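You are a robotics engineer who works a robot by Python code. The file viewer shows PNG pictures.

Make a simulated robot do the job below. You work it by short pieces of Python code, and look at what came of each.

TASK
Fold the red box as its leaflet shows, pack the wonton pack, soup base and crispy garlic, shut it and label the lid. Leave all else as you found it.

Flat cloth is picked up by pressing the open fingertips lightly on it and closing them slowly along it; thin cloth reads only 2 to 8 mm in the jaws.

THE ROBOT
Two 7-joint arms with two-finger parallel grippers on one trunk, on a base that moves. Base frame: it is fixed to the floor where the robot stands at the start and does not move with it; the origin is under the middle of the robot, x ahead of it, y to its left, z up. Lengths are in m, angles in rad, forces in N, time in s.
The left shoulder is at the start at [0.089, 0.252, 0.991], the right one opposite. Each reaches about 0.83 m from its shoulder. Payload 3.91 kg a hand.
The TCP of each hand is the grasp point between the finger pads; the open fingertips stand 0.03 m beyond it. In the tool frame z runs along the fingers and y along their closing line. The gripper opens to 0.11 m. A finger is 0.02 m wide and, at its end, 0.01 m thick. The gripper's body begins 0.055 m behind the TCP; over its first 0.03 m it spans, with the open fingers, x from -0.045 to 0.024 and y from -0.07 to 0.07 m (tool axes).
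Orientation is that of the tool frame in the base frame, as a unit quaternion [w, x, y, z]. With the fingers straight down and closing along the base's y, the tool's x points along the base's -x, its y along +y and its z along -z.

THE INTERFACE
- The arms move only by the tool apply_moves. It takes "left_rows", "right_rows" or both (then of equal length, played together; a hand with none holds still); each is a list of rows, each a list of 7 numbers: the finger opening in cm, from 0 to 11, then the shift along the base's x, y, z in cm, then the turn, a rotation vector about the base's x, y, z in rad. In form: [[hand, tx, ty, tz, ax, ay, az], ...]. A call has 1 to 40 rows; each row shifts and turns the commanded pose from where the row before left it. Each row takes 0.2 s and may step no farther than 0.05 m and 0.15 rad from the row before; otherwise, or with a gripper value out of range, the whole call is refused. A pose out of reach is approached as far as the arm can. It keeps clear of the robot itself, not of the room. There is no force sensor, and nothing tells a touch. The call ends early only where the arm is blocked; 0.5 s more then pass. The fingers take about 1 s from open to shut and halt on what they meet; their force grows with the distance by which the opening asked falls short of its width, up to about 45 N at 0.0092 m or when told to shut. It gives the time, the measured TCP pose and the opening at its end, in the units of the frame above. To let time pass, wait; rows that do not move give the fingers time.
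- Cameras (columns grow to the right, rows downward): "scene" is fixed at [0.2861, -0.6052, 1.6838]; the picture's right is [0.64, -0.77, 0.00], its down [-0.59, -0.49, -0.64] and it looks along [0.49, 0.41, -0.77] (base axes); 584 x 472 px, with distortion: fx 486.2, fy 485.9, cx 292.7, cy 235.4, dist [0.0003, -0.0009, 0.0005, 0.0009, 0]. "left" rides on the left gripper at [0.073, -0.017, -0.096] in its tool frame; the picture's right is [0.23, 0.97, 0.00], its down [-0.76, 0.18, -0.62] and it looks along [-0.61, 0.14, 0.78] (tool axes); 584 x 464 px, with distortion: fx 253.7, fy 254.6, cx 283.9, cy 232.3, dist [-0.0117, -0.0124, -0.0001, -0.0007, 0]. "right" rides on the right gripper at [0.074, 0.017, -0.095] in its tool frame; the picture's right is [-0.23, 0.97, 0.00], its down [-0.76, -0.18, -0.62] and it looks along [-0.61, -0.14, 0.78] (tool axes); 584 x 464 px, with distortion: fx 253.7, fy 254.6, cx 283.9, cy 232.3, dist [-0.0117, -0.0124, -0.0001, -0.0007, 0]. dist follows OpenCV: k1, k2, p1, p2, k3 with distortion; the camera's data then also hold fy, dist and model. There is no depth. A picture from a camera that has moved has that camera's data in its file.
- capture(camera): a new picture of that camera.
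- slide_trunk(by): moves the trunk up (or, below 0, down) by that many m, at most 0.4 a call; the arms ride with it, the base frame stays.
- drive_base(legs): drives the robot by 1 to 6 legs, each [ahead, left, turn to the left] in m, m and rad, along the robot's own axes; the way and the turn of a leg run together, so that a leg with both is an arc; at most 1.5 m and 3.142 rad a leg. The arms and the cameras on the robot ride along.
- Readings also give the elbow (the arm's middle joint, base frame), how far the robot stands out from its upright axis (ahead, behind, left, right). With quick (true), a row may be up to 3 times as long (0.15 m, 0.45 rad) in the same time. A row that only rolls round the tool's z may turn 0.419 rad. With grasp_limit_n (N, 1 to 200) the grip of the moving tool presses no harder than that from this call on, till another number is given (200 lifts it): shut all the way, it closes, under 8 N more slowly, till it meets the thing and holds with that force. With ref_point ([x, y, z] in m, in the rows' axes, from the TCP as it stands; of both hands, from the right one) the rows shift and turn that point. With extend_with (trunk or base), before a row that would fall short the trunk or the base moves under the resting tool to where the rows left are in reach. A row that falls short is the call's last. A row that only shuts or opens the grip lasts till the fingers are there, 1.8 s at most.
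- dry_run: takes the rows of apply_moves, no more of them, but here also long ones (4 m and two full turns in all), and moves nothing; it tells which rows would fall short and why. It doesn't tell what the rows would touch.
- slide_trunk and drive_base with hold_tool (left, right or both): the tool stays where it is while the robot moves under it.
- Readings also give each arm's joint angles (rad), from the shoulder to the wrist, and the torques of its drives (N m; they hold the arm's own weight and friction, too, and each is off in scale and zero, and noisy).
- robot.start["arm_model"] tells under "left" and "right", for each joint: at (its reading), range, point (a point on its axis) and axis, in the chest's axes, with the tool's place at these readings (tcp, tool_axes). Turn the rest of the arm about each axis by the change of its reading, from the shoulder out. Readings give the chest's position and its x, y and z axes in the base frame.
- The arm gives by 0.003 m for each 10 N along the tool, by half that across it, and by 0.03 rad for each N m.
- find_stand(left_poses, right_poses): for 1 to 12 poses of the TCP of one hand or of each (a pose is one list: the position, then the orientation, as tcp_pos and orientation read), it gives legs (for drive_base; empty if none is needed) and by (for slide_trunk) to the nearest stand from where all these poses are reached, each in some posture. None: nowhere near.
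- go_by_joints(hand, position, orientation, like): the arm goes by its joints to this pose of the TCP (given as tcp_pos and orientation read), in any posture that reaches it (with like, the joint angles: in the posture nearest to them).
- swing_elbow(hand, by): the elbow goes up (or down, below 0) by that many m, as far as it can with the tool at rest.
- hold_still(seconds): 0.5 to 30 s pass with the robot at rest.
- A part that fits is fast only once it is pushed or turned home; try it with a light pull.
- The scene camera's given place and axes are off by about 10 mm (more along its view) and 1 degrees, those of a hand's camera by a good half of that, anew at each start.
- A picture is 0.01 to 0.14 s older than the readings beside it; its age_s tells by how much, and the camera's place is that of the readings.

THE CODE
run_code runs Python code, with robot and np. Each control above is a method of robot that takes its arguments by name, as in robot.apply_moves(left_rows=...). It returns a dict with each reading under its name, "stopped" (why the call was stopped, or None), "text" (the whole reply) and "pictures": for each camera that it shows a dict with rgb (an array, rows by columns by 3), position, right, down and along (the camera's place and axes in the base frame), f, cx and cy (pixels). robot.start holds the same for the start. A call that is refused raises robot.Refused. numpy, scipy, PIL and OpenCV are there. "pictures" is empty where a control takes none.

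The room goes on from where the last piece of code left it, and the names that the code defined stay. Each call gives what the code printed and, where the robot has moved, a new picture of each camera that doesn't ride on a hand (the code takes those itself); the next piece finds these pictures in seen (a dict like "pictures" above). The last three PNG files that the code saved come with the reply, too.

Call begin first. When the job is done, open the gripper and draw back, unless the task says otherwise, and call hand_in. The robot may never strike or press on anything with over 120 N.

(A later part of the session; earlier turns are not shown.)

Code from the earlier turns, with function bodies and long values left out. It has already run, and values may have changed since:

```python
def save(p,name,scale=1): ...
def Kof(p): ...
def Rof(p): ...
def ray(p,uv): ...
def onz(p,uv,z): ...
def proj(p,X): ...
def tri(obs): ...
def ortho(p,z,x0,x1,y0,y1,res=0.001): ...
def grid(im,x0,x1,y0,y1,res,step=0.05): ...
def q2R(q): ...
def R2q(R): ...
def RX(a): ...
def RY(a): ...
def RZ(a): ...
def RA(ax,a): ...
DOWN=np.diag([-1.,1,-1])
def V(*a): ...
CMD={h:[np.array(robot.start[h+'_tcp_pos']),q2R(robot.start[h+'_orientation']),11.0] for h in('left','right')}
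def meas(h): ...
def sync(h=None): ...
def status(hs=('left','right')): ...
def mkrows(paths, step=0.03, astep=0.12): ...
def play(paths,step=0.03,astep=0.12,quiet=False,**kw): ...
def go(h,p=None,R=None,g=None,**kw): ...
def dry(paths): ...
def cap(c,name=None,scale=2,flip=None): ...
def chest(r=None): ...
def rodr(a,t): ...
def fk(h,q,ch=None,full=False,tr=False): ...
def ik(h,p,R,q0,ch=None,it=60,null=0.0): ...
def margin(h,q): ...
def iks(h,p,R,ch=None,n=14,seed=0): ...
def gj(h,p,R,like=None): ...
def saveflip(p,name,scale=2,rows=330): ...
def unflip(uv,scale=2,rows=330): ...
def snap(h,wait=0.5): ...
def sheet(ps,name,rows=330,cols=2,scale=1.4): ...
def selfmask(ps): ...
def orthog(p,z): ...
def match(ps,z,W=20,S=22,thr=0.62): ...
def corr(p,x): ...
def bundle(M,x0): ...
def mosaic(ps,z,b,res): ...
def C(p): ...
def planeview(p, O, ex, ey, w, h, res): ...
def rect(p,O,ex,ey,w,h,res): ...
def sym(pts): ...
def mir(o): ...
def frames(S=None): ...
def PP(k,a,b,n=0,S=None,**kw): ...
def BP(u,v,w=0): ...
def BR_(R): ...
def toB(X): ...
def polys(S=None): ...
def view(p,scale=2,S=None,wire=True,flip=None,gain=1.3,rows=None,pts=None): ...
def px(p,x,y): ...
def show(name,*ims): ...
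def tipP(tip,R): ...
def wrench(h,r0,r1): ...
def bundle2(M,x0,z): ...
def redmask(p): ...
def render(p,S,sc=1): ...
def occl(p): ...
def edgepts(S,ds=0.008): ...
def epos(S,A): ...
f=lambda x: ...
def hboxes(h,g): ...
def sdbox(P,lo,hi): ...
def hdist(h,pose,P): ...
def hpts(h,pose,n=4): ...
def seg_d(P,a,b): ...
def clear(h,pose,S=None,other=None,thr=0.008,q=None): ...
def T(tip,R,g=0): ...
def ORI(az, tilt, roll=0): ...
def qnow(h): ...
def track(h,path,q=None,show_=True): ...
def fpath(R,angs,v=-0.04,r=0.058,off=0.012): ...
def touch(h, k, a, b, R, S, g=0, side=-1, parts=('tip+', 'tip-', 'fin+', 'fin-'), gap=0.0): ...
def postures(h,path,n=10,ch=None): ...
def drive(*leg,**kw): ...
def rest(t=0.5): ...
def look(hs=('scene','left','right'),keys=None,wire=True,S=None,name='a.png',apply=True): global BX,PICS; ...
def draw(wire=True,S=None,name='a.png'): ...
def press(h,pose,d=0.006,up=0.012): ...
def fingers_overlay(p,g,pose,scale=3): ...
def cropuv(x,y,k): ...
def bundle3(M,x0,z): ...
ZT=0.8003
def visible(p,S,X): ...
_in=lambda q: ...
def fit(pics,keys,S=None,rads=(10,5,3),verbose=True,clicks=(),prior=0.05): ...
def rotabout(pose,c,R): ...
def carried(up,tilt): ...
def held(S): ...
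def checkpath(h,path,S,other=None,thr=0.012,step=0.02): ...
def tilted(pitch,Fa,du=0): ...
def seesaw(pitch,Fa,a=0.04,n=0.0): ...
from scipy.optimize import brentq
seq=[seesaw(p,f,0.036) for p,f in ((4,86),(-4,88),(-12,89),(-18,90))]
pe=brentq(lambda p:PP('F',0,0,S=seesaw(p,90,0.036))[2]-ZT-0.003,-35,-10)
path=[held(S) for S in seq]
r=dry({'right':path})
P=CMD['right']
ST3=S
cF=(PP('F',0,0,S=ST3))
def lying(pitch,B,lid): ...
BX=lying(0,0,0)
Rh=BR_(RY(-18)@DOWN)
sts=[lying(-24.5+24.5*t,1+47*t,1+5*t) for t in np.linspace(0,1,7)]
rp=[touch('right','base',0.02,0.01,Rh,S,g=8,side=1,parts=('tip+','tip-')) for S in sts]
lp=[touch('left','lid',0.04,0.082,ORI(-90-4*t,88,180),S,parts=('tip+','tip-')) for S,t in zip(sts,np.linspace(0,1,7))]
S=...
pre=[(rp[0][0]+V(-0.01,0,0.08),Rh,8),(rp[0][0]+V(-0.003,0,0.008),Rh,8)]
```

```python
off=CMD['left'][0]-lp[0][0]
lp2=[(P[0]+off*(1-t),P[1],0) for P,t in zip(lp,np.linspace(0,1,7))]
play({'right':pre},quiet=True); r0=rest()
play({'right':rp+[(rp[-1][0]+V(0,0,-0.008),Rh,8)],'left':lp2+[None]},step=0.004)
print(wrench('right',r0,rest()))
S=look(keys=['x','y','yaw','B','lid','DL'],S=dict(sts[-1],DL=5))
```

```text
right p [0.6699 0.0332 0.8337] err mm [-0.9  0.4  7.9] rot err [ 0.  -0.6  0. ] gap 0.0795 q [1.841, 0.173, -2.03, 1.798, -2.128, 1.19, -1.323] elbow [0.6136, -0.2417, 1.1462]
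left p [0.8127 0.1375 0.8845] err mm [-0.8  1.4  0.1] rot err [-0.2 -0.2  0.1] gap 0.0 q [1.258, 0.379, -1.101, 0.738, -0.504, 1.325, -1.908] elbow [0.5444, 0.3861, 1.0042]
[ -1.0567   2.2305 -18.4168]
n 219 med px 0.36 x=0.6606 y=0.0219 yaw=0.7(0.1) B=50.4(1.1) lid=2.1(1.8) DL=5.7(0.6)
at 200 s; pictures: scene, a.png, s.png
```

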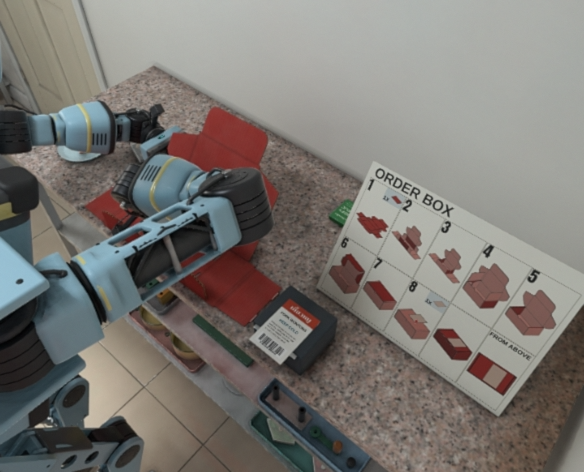

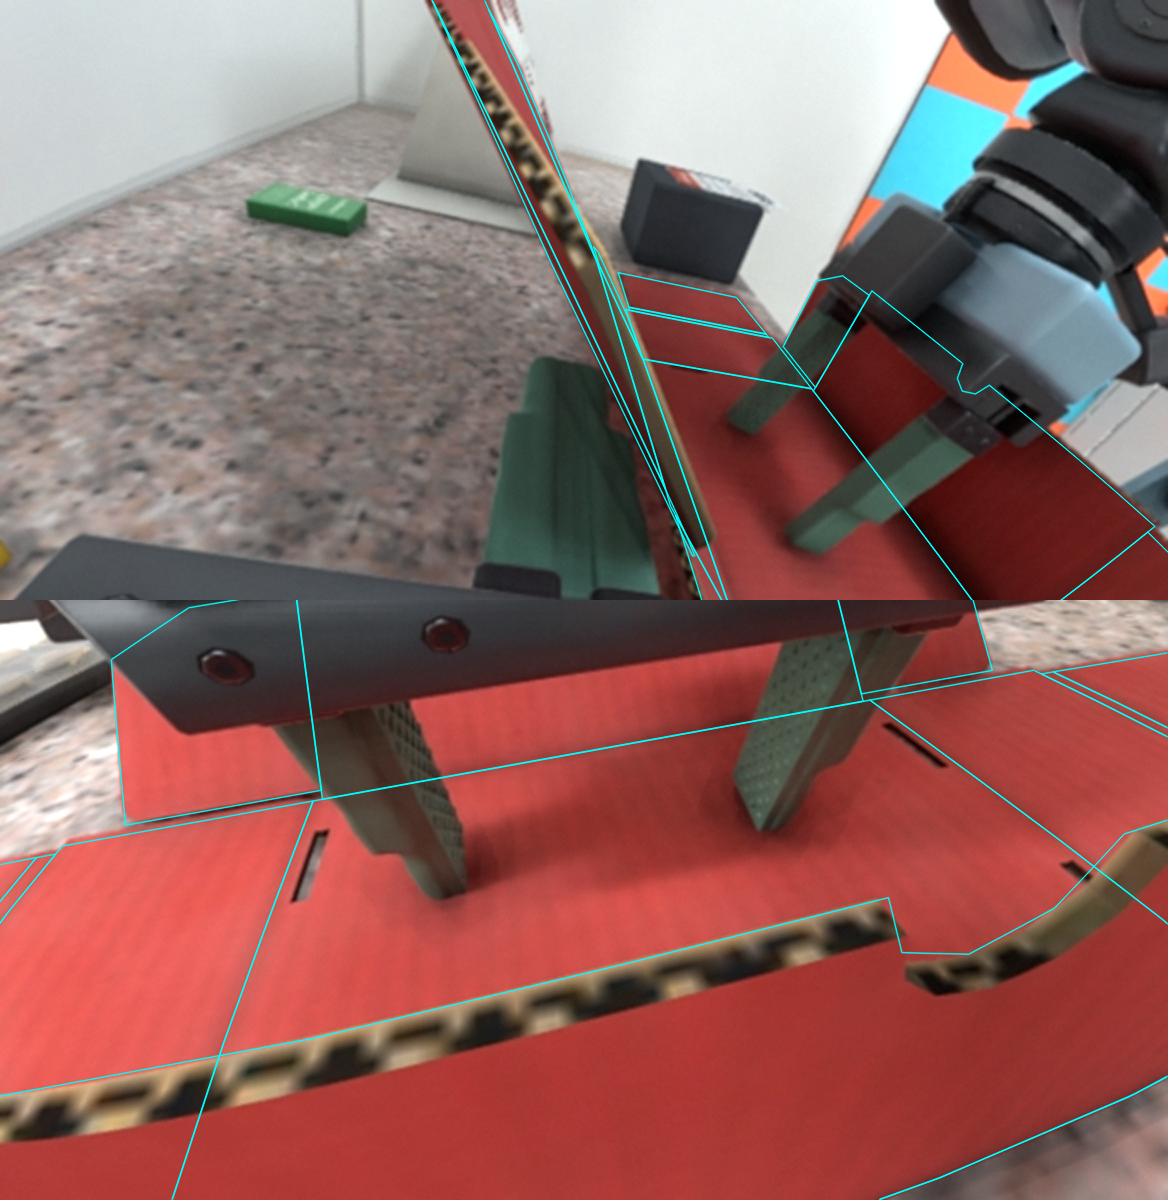

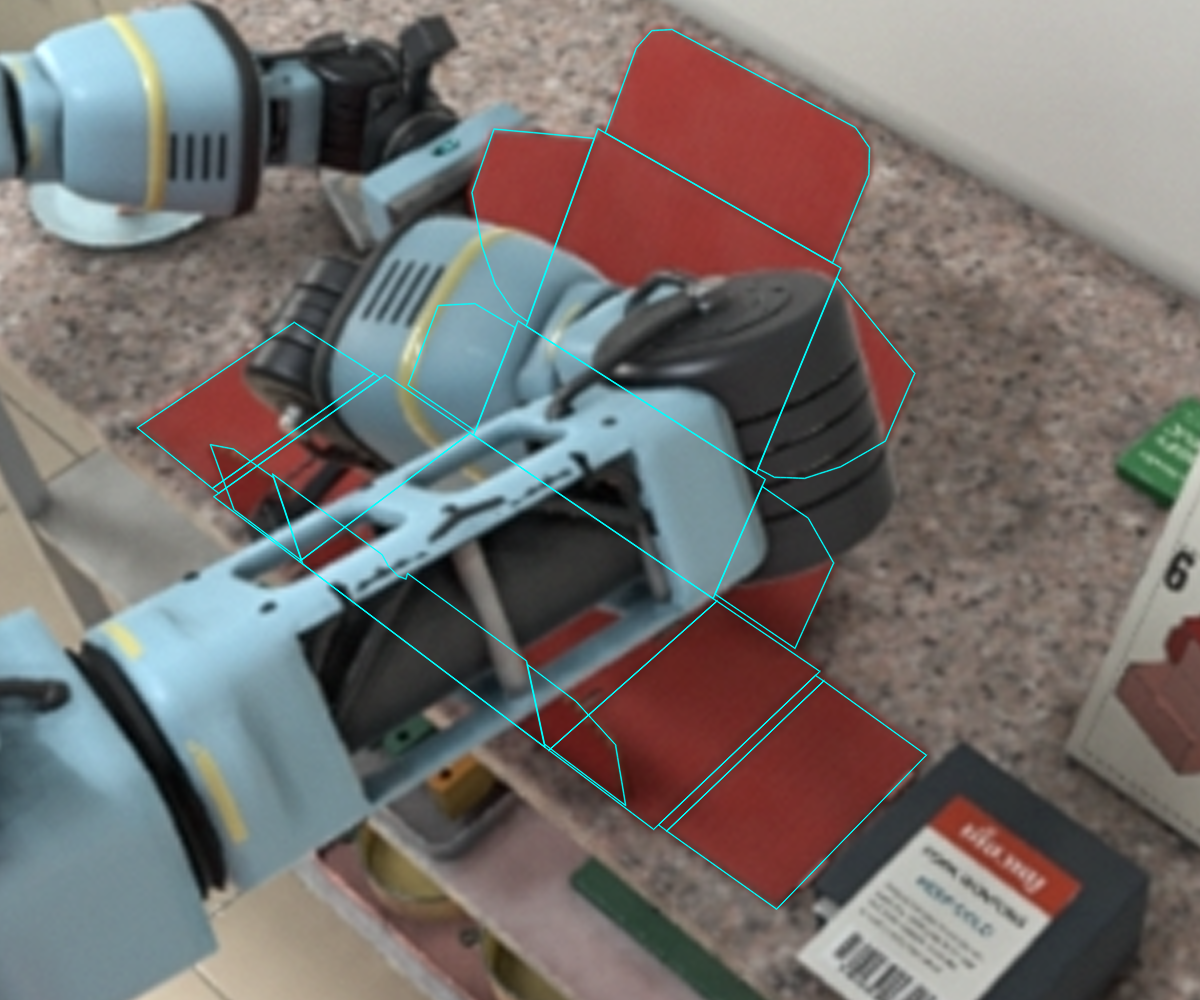

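```python
qr=qnow('right')
def lpush(B,lid=4,a=0.038,az=-96,S=None): return touch('left','lid',a,0.08,ORI(az,88,180),dict(S or BX,B=B,lid=lid),parts=('tip+','tip-'))
for B in (60,70,80,85,90,95): print(B,clear('right',CMD['right'],dict(BX,B=B,lid=6),lpush(B),0.012,qr),clear('left',lpush(B),dict(BX,B=B,lid=4,DL=4),None,0.002))
path=[lpush(B) for B in (56,62,68,74,80,86)]
r=dry({'left':path})
if 'every row' in r['text']:
    play({'left':path},step=0.006)
    S=look(keys=['x','y','yaw','B','lid','DL'],S=dict(BX,B=86,lid=4))
```

```text
60 {'tip+/base': -5.0, 'tip-/base': -5.0, 'tip+/table': -6.4, 'tip-/table': -6.4} {'tip+/lid': -0.1, 'tip+/DL': -0.1, 'fin+/DL': -0.5}
70 {'tip+/base': -5.0, 'tip-/base': -5.0, 'tip+/table': -6.4, 'tip-/table': -6.4} {'tip+/lid': -0.0, 'tip+/DL': 1.0, 'fin+/DL': -0.3}
80 {'tip+/base': -5.0, 'tip-/base': -5.0, 'tip+/table': -6.4, 'tip-/table': -6.4} {'tip+/lid': -0.1, 'tip+/DL': 0.8, 'fin+/DL': -0.1}
85 {'tip+/base': -5.0, 'tip-/base': -5.0, 'tip+/table': -6.4, 'tip-/table': -6.4} {'tip+/lid': -0.1, 'tip+/DL': 1.0, 'fin+/DL': 0.0}
90 {'tip+/base': -5.0, 'tip-/base': -5.0, 'tip+/table': -6.4, 'tip-/table': -6.4} {'tip+/lid': -0.1, 'tip+/DL': 1.0, 'fin+/DL': 0.1}
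95 {'tip+/base': -5.0, 'tip-/base': -5.0, 'tip+/table': -6.4, 'tip-/table': -6.4} {'tip+/lid': -0.0, 'tip+/DL': 1.2, 'fin+/DL': 0.2}
every row is in reach
left p [0.7434 0.1329 0.9179] err mm [-1.   0.1 -0.1] rot err [-0.  -0.2  0.3] gap 0.0 q [1.161, 0.637, -1.127, 1.302, -0.483, 1.07, -1.801] elbow [0.4974, 0.4663, 1.0071]
n 194 med px 0.34 x=0.6607 y=0.0222 yaw=0.5(0.1) B=86.8(0.4) lid=3.8(0.6) DL=3.0(1.1)
at 205 s; pictures: scene, a.png, s.png
```

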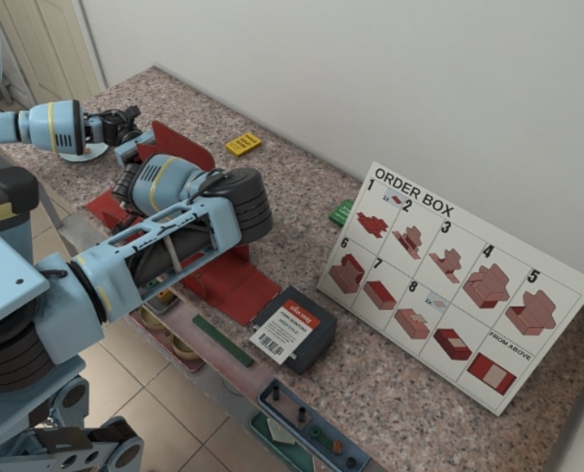

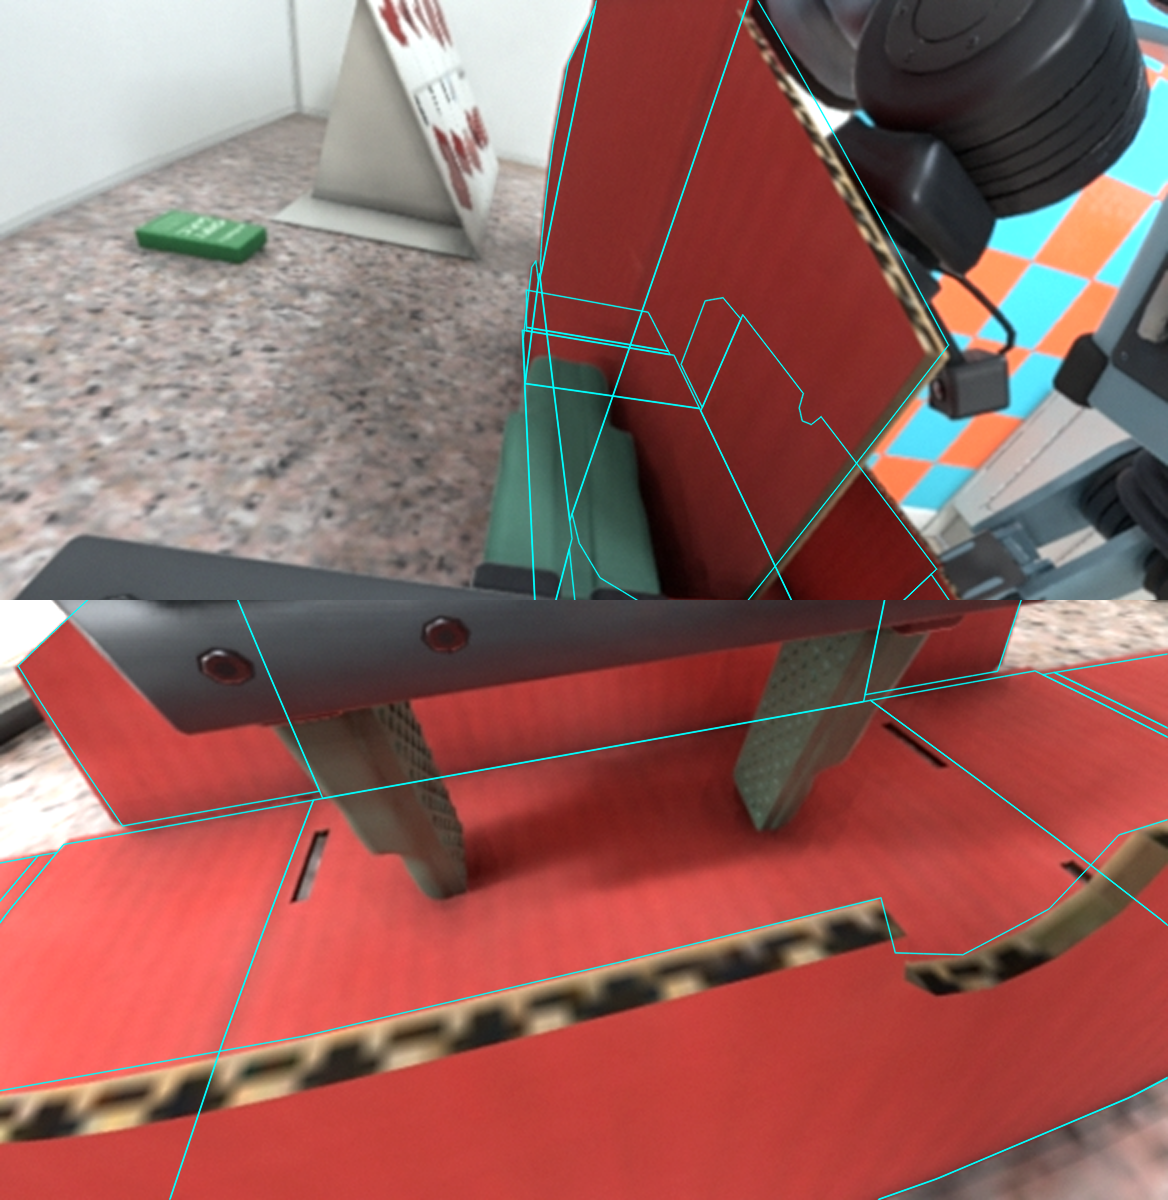

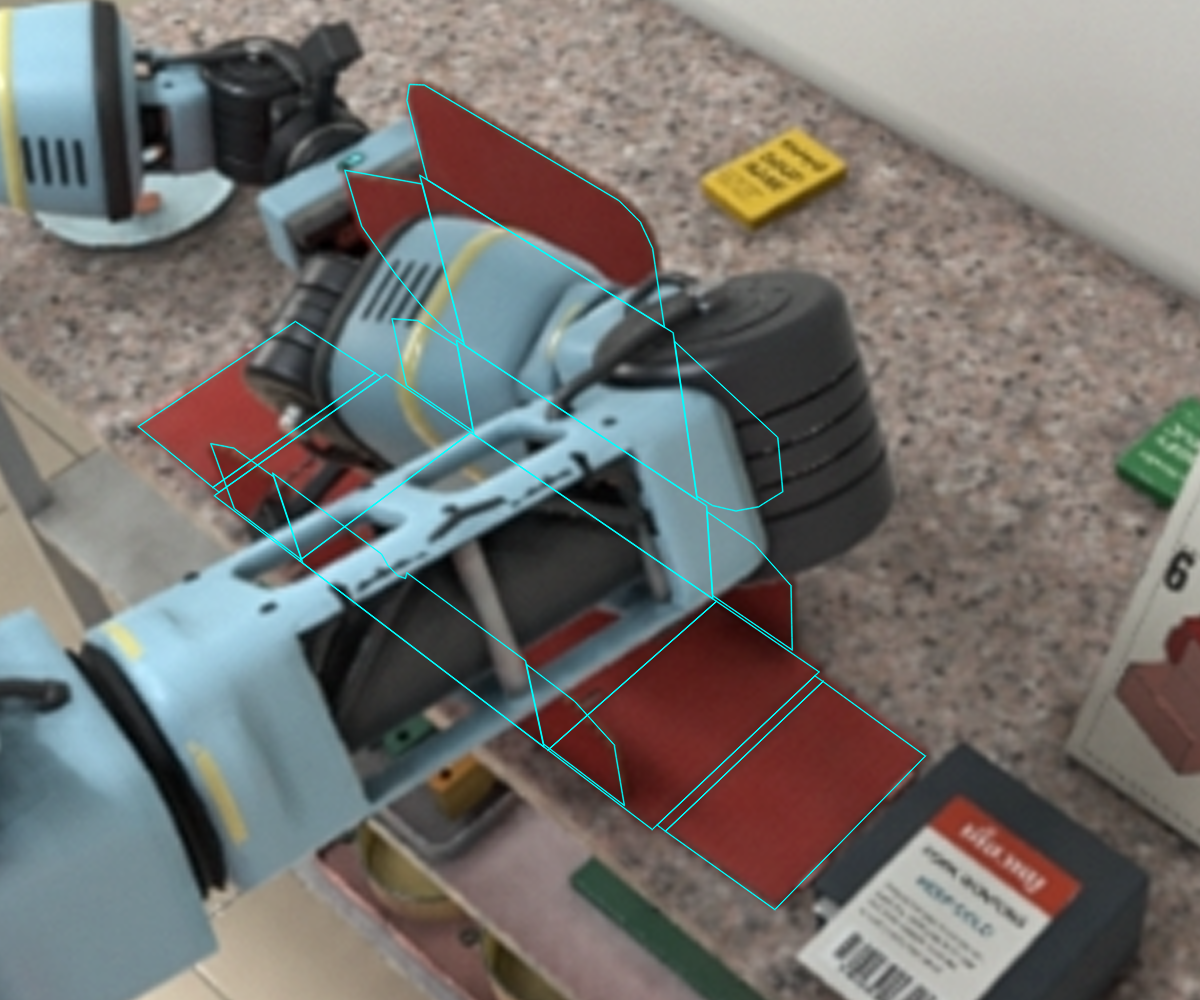

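```python
SE=dict(BX,B=129,lid=6,DL=3)
for az,tilt,roll,g in [(90,50,180,5),(90,58,180,5),(75,55,180,5),(90,45,180,6),(90,45,90,0)]:
  for u0,v0 in [(-0.01,-0.09),(-0.01,-0.115),(-0.005,-0.135)]:
    R=ORI(az,tilt,roll); k='base' if v0>-0.103 else 'R'
    P=T(BP(u0,v0,0.0105),R,g); c=clear('right',P,SE,lpush(129),0.01)
    print(az,tilt,roll,u0,v0,{k:v for k,v in c.items() if not(k.startswith('tip') and k.split('/')[1] in('base','R','table'))})
print(clear('left',lpush(129),SE,None,0.005))
```

```text
90 50 180 -0.01 -0.09 {'tip+/B': 9.5, 'fin+/B': 6.3, 'body/FR': -2.0, 'tip+/BR': 7.6, 'fin+/BR': -8.4, 'body/BR': 6.3, 'body/DR': -3.6, 'wrist/DR': 7.1}
90 50 180 -0.01 -0.115 {'tip+/BR': 7.6, 'fin+/BR': -4.4}
90 50 180 -0.005 -0.135 {'tip+/BR': 4.3, 'fin+/BR': -3.6}
90 58 180 -0.01 -0.09 {'body/FR': -2.3, 'tip+/BR': 9.1, 'fin+/BR': -6.1, 'body/BR': 4.5, 'body/DR': 8.5}
90 58 180 -0.01 -0.115 {'tip+/BR': 9.1, 'fin+/BR': -2.6, 'wrist/disp': 8.3, 'joint/disp': -1.5, 'joint/label': 3.0}
90 58 180 -0.005 -0.135 {'tip+/BR': 5.2, 'fin+/BR': -1.2, 'wrist/disp': 0.1, 'joint/disp': -9.0, 'wrist/label': 3.7, 'joint/label': -3.5}
75 55 180 -0.01 -0.09 {'fin-/F': 9.1, 'fin-/FR': -3.1, 'body/FR': -11.8, 'sbox/FR': 8.4, 'fin+/BR': 3.7, 'body/DR': 5.8}
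75 55 180 -0.01 -0.115 {'fin-/FR': -0.8, 'body/FR': 8.0, 'fin+/BR': 6.4, 'joint/disp': 5.1}
75 55 180 -0.005 -0.135 {'fin-/FR': 9.5, 'tip+/BR': 9.4, 'fin+/BR': 5.6, 'wrist/disp': 6.3, 'joint/disp': 0.2, 'joint/label': 1.2}
90 45 180 -0.01 -0.09 {'fin-/F': 9.2, 'tip+/B': 4.3, 'fin+/B': 2.2, 'fin-/FR': 7.6, 'body/FR': -0.9, 'tip+/BR': 3.0, 'fin+/BR': -7.3, 'body/BR': 8.2, 'body/DR': -11.7, 'wrist/DR': 0.6}
90 45 180 -0.01 -0.115 {'fin-/FR': 7.8, 'tip+/BR': 3.0, 'fin+/BR': -8.5, 'body/DR': 5.9}
90 45 180 -0.005 -0.135 {'tip+/BR': -0.7, 'fin+/BR': -8.1}
90 45 90 -0.01 -0.09 {'fin+/DR': -0.3, 'body/DR': -20.2, 'wrist/DR': 0.6, 'camarm/DR': 5.1}
90 45 90 -0.01 -0.115 {'body/DR': -12.2}
90 45 90 -0.005 -0.135 {'body/DR': -2.3}
{'tip+/lid': 0.8, 'tip+/DL': 0.6, 'fin+/DL': 0.9}
at 205 s; pictures: none, as the robot has not moved
```

```python
play({'left':[lpush(91),lpush(96)]},step=0.006,quiet=True)
play({'left':[lpush(B) for B in (88,80,72,64,56,50)]},step=0.012,quiet=True)
S=look(keys=['x','y','yaw','B','lid','DL'],S=dict(BX,B=62,lid=0,DL=0),name='b.png')
Rh=ORI(90,52,180); PH=touch('right','R',0.016,-0.018,Rh,BX,g=3.5,side=1,parts=('tip+','tip-')); print(toB(PH[0]+0.03*Rh[:,2]))
print(clear('right',PH,dict(SE,x=BX['x'],y=BX['y']),lpush(129),0.012))
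P=CMD['right']; pre=[(P[0]+V(0,0,0.02),None,8),(P[0]+V(0,-0.02,0.13),None,3.5),(PH[0]+V(0,0,0.14),Rh,3.5),(PH[0]+V(0,0,0.012),Rh,3.5)]
checkpath('right',pre,BX,CMD['left']); dry({'right':pre})
```

```text
n 176 med px 0.27 x=0.6606 y=0.0224 yaw=0.8(0.1) B=54.6(3.0) lid=1.5(4.2) DL=-29.1(18.1)
[-0.018  -0.119   0.0084]
{'fin+/BR': 9.9, 'tip+/R': -0.1, 'tip-/R': -0.2, 'tip+/table': 0.3, 'tip-/table': 0.3}
right 27 steps; nearest: {'tip+/base': (11.4, 0), 'tip-/base': (11.4, 0), 'tip+/R': (10.2, 26), 'tip-/R': (10.2, 26)}
every row is in reach
at 210 s; pictures: scene, b.png, s.png
```

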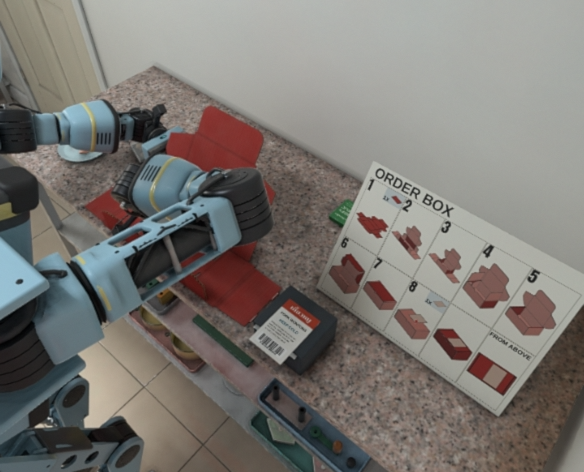

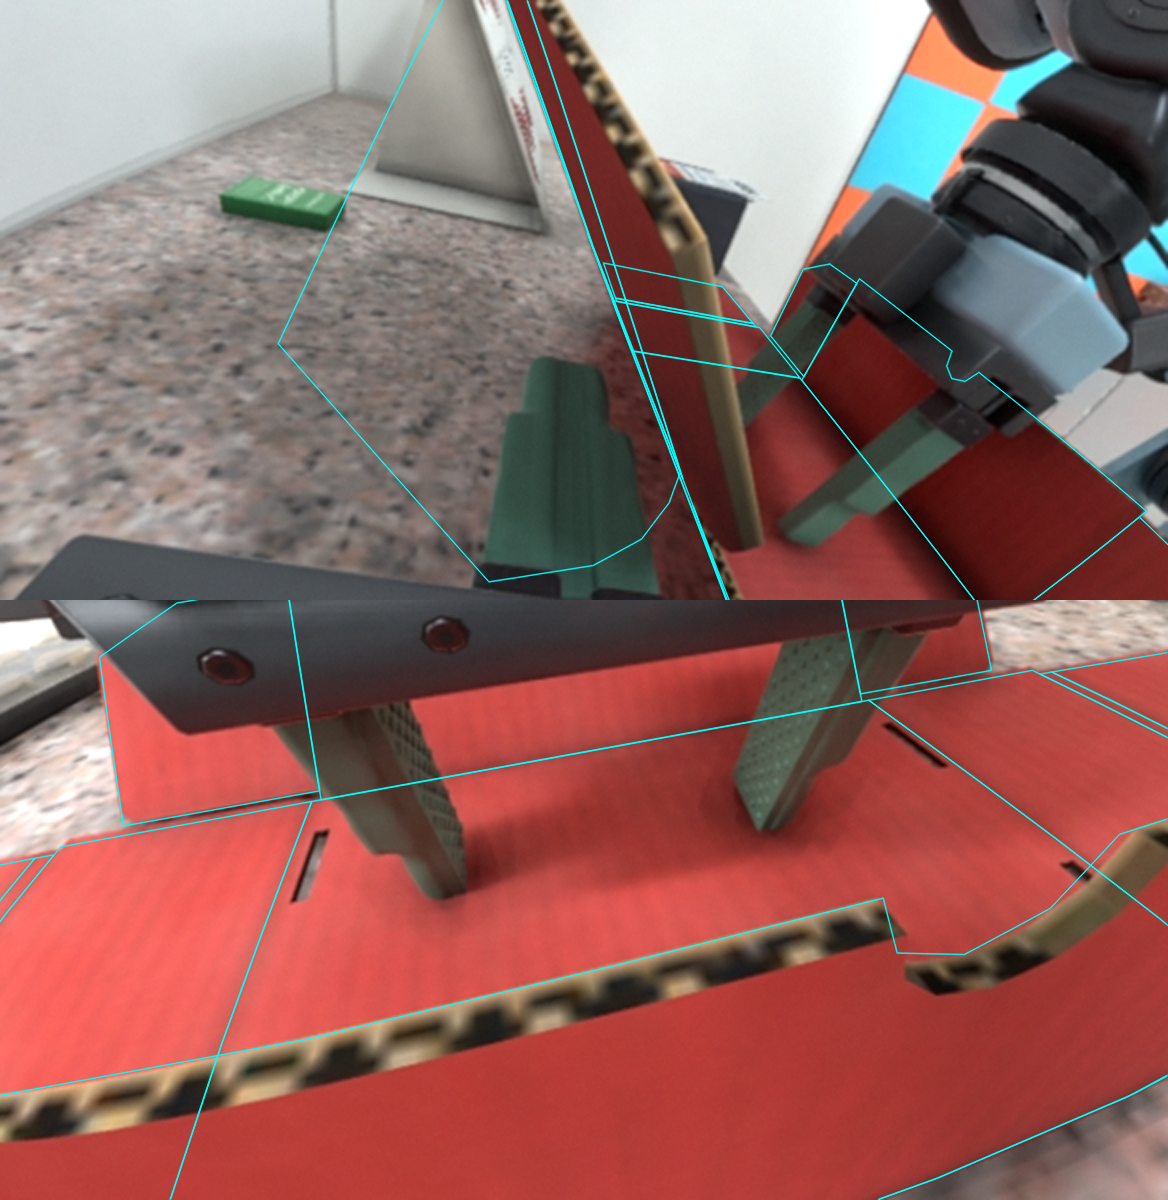

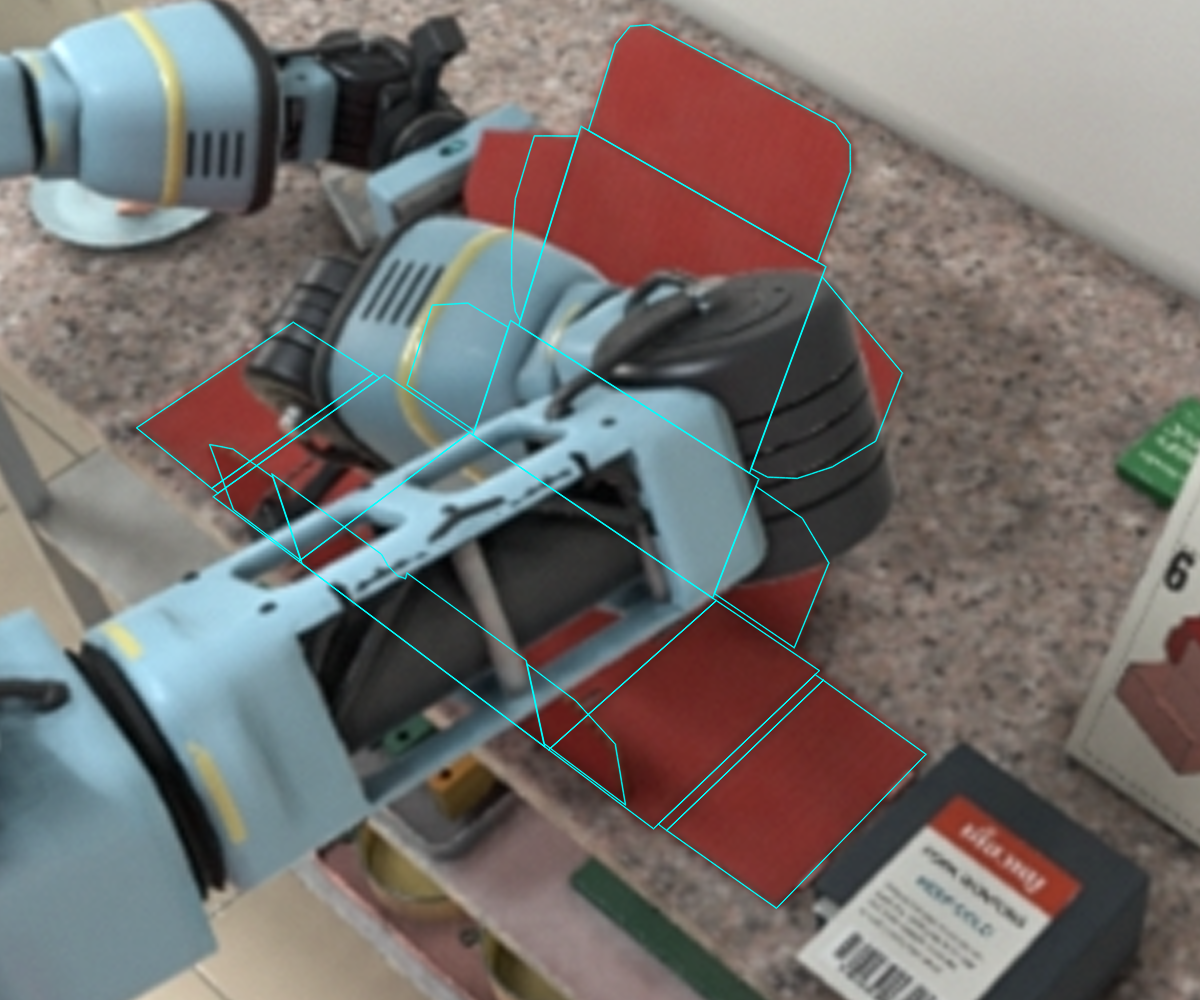

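```python
BX.update(DL=0,B=56,lid=0)
play({'right':pre},quiet=True)
press('right',PH,0.009); status(['right'])
path=[lpush(B,a=a) for B,a in ((54,0.048),(62,0.047),(70,0.045),(78,0.043),(86,0.041),(93,0.039),(99,0.037),(105,0.035))]
r=dry({'left':path})
if 'every row' in r['text']:
    play({'left':path},step=0.007)
    S=look(keys=['x','y','yaw','B','lid'],S=dict(BX,B=104,lid=4,DL=2))
```

```text
right press force [ -0.2  -1.2 -23.9] err [ 1.7  1.3 10.4]
right p [ 0.6463 -0.1192  0.8286] err mm [ 1.7  1.3 10.4] rot err [ 1.  -0.1 -0.1] gap 0.0352 q [1.367, 0.983, -1.618, 1.798, -0.99, 0.611, -1.381] elbow [0.4577, -0.4757, 1.0784]
every row is in reach
left p [0.7091 0.1324 0.915 ] err mm [ 0.1 -0.5  0. ] rot err [ 0.2 -0.1  0.2] gap 0.0 q [1.107, 0.716, -1.138, 1.463, -0.482, 0.986, -1.803] elbow [0.4781, 0.4867, 1.0038]
n 274 med px 0.34 x=0.6592 y=0.0216 yaw=0.6(0.1) B=104.9(0.5) lid=2.4(0.8)
at 223 s; pictures: scene, a.png, s.png
```

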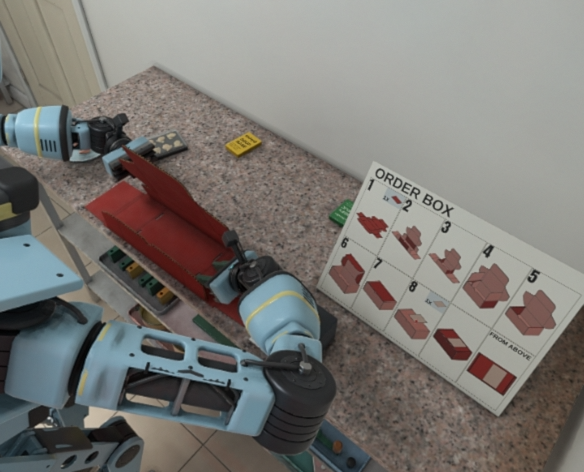

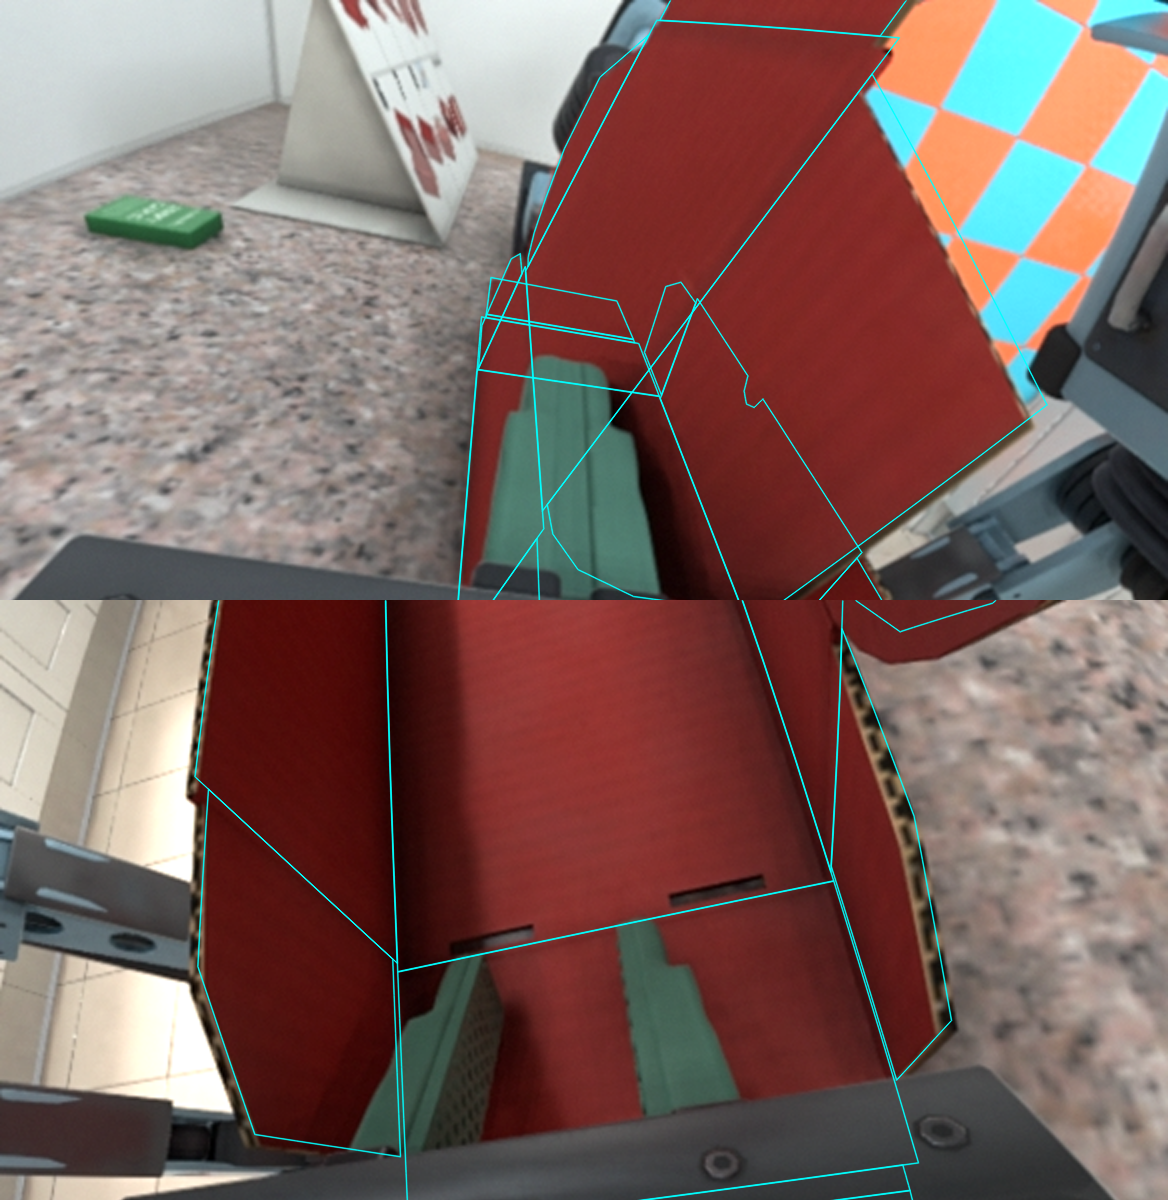

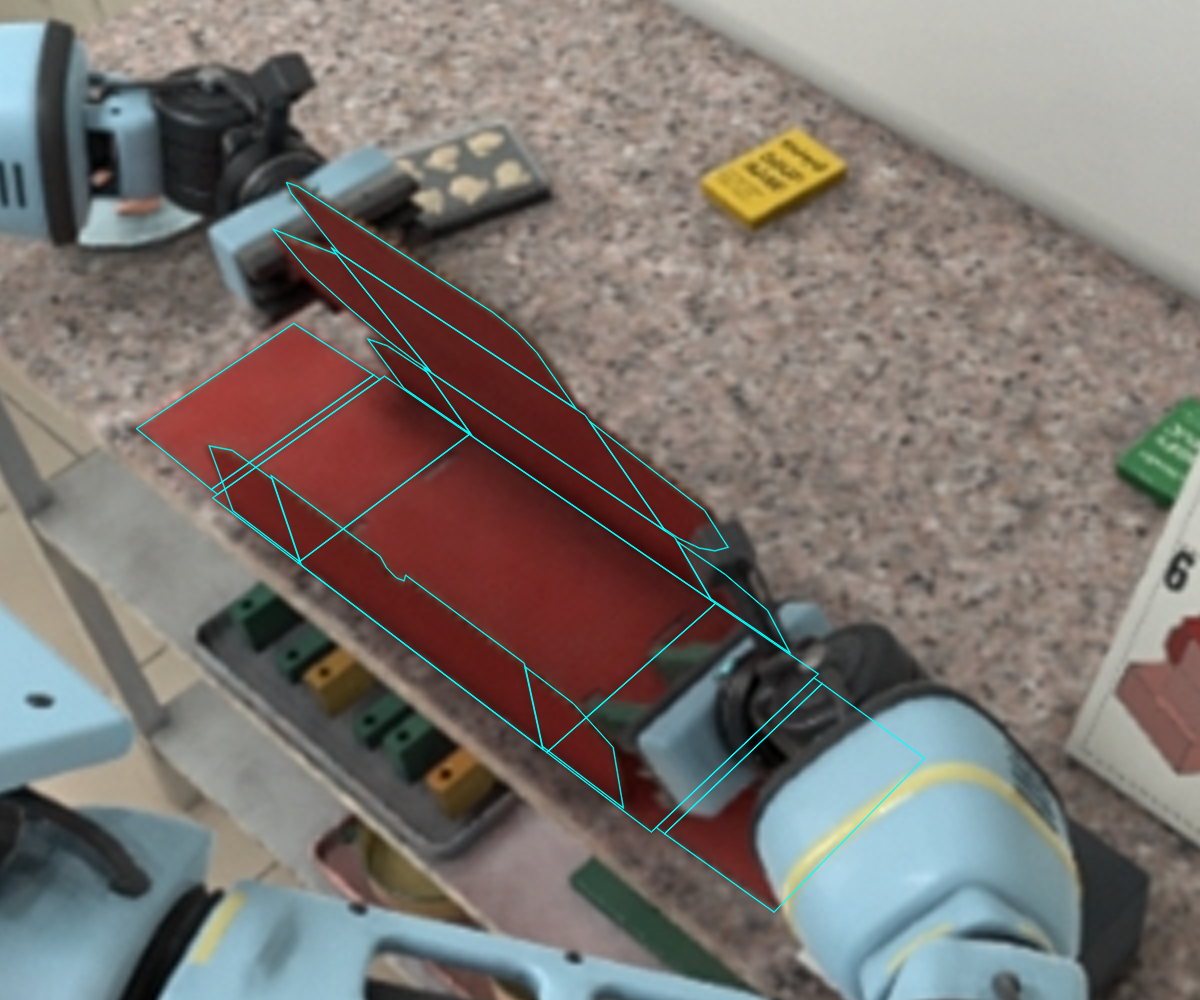

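```python
path=[lpush(B,a=0.035) for B in (111,116,121,126)]
print(clear('right',(meas('right')[0],meas('right')[1],3.5),dict(BX,B=127,lid=4),path[-1],0.01))
r=dry({'left':path})
if 'every row' in r['text']:
    play({'left':path},step=0.006)
    S=look(keys=['x','y','yaw','B','lid'],S=dict(BX,B=126,lid=3,DL=2),name='b.png')
    play({'left':[lpush(B,a=0.035) for B in (118,110,102,94,86,78,70)]},step=0.01,quiet=True)
    S=look(keys=['x','y','yaw','B','lid','F'],S=dict(BX,B=88,lid=0,DL=0))
```

```text
{'fin+/BR': 8.4, 'tip+/R': -0.1, 'tip-/R': -0.2, 'tip+/table': 2.1, 'tip-/table': 2.0}
every row is in reach
left p [0.6699 0.131  0.9005] err mm [ 0.1 -0.5 -0.9] rot err [ 0.2 -0.2 -0. ] gap 0.0 q [1.021, 0.77, -1.133, 1.581, -0.496, 0.93, -1.836] elbow [0.4551, 0.5012, 0.9937]
n 357 med px 0.57 x=0.6589 y=0.0229 yaw=0.3(0.1) B=126.8(0.4) lid=2.2(0.5)
n 281 med px 0.26 x=0.6596 y=0.0209 yaw=0.6(0.1) B=87.8(0.3) lid=-1.3(0.5) F=92.0(0.3)
at 230 s; pictures: scene, b.png, a.png, s.png
```

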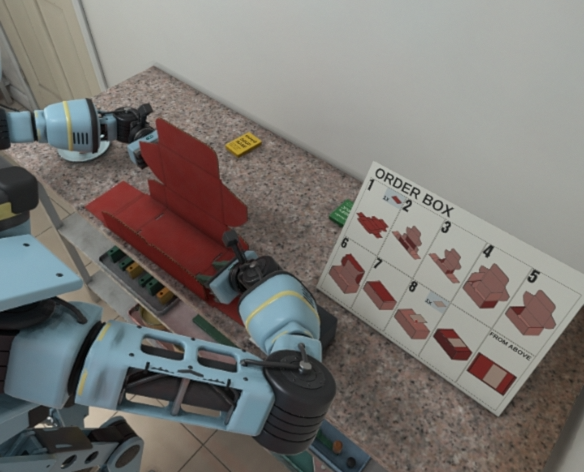

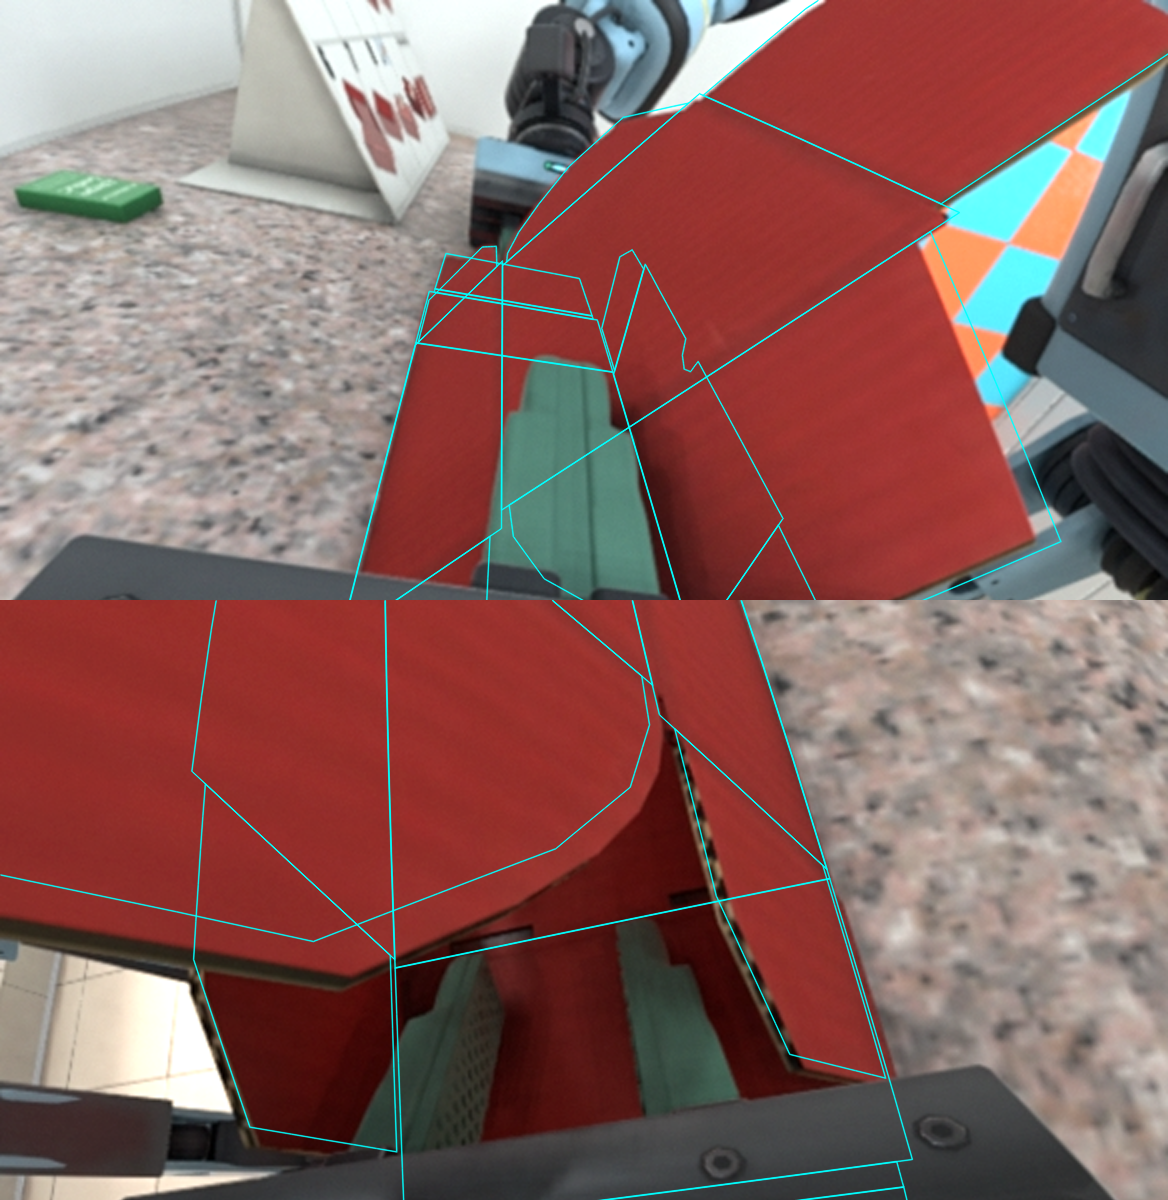

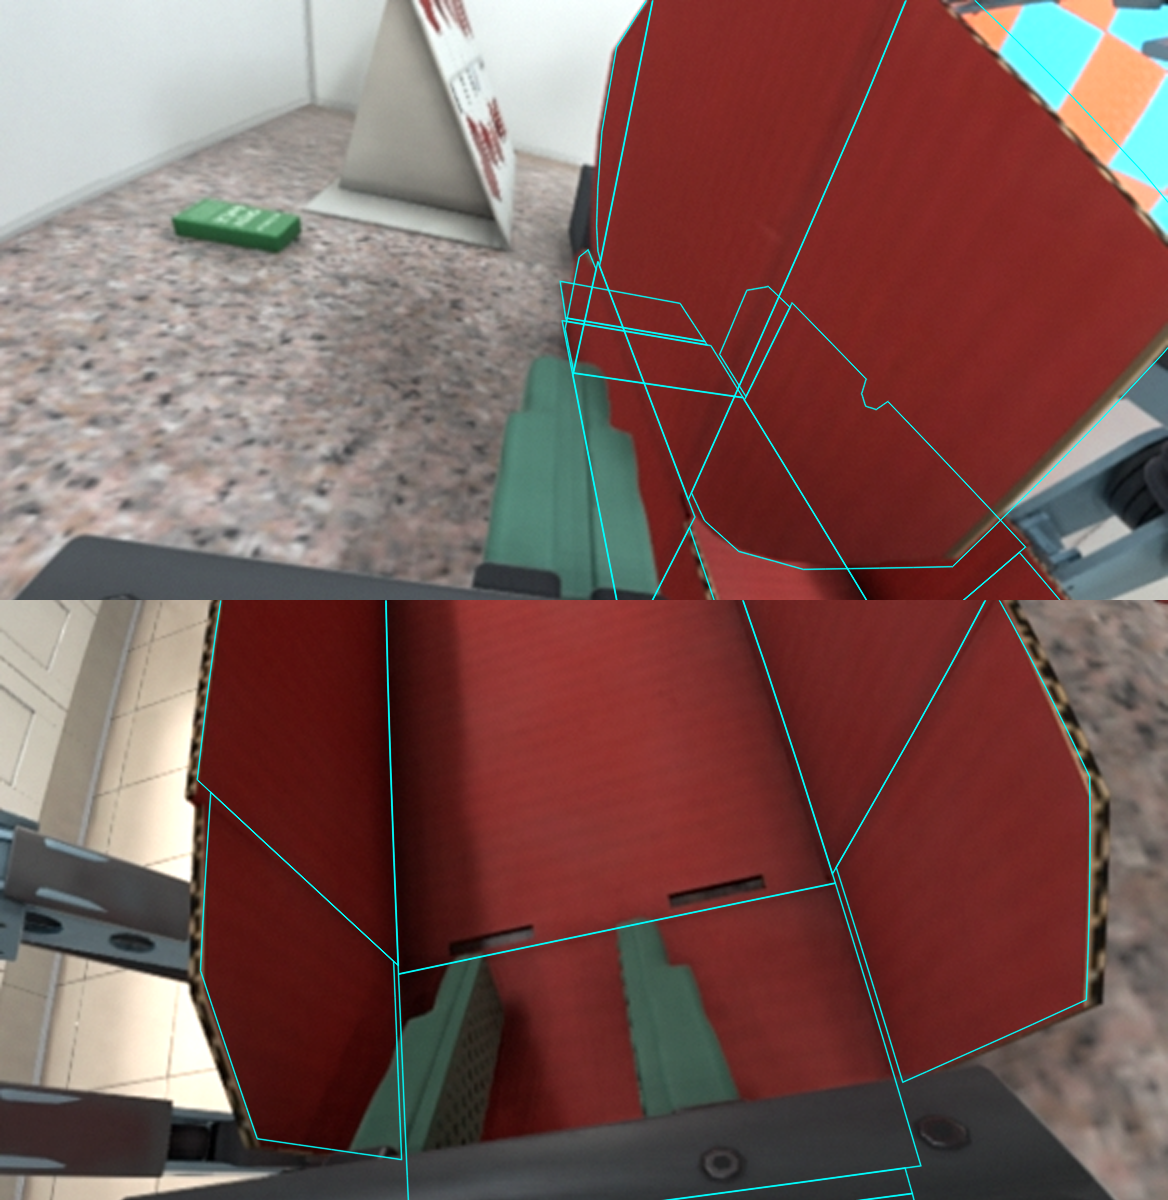

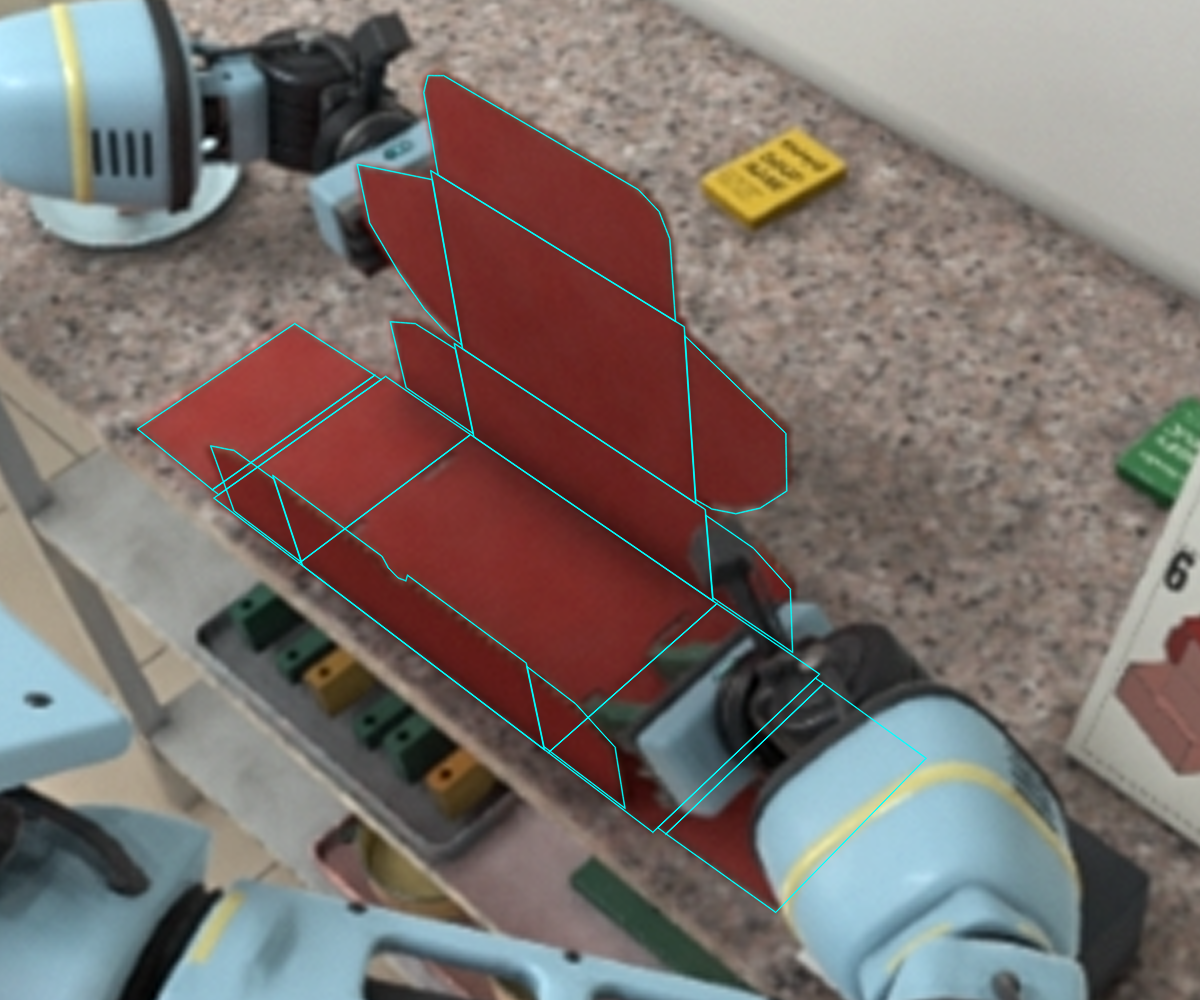

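```python
play({'left':[lpush(B,a=0.035) for B in (80,88,96,104,112,118,124,128.5)]},step=0.008,quiet=True)
rest()
play({'left':[lpush(B,a=0.035) for B in (120,112,104,96,88,82,76,70)]},step=0.008,quiet=True)
rest(1.0)
P=CMD['left']; go('left',P[0]+V(-0.03,0.13,0.04),quiet=True)
go('left',tipP(BP(0.0,0.21,0.13),ORI(-90,75,180)),ORI(-90,75,180))
S=look(keys=['x','y','yaw','B','lid','F'],S=dict(BX,B=89,lid=0,DL=0))
```

```text
left p [0.6569 0.259  0.9387] err mm [-0.2 -0.9  0.6] rot err [ 0.1 -0.4 -0. ] gap 0.0 q [1.063, 1.161, -1.117, 1.782, -0.517, 0.92, -1.728] elbow [0.3962, 0.5852, 1.0807]
n 354 med px 0.40 x=0.6595 y=0.0199 yaw=1.0(0.1) B=97.2(0.3) lid=-2.3(0.4) F=91.4(0.3)
at 242 s; pictures: scene, a.png, s.png
```

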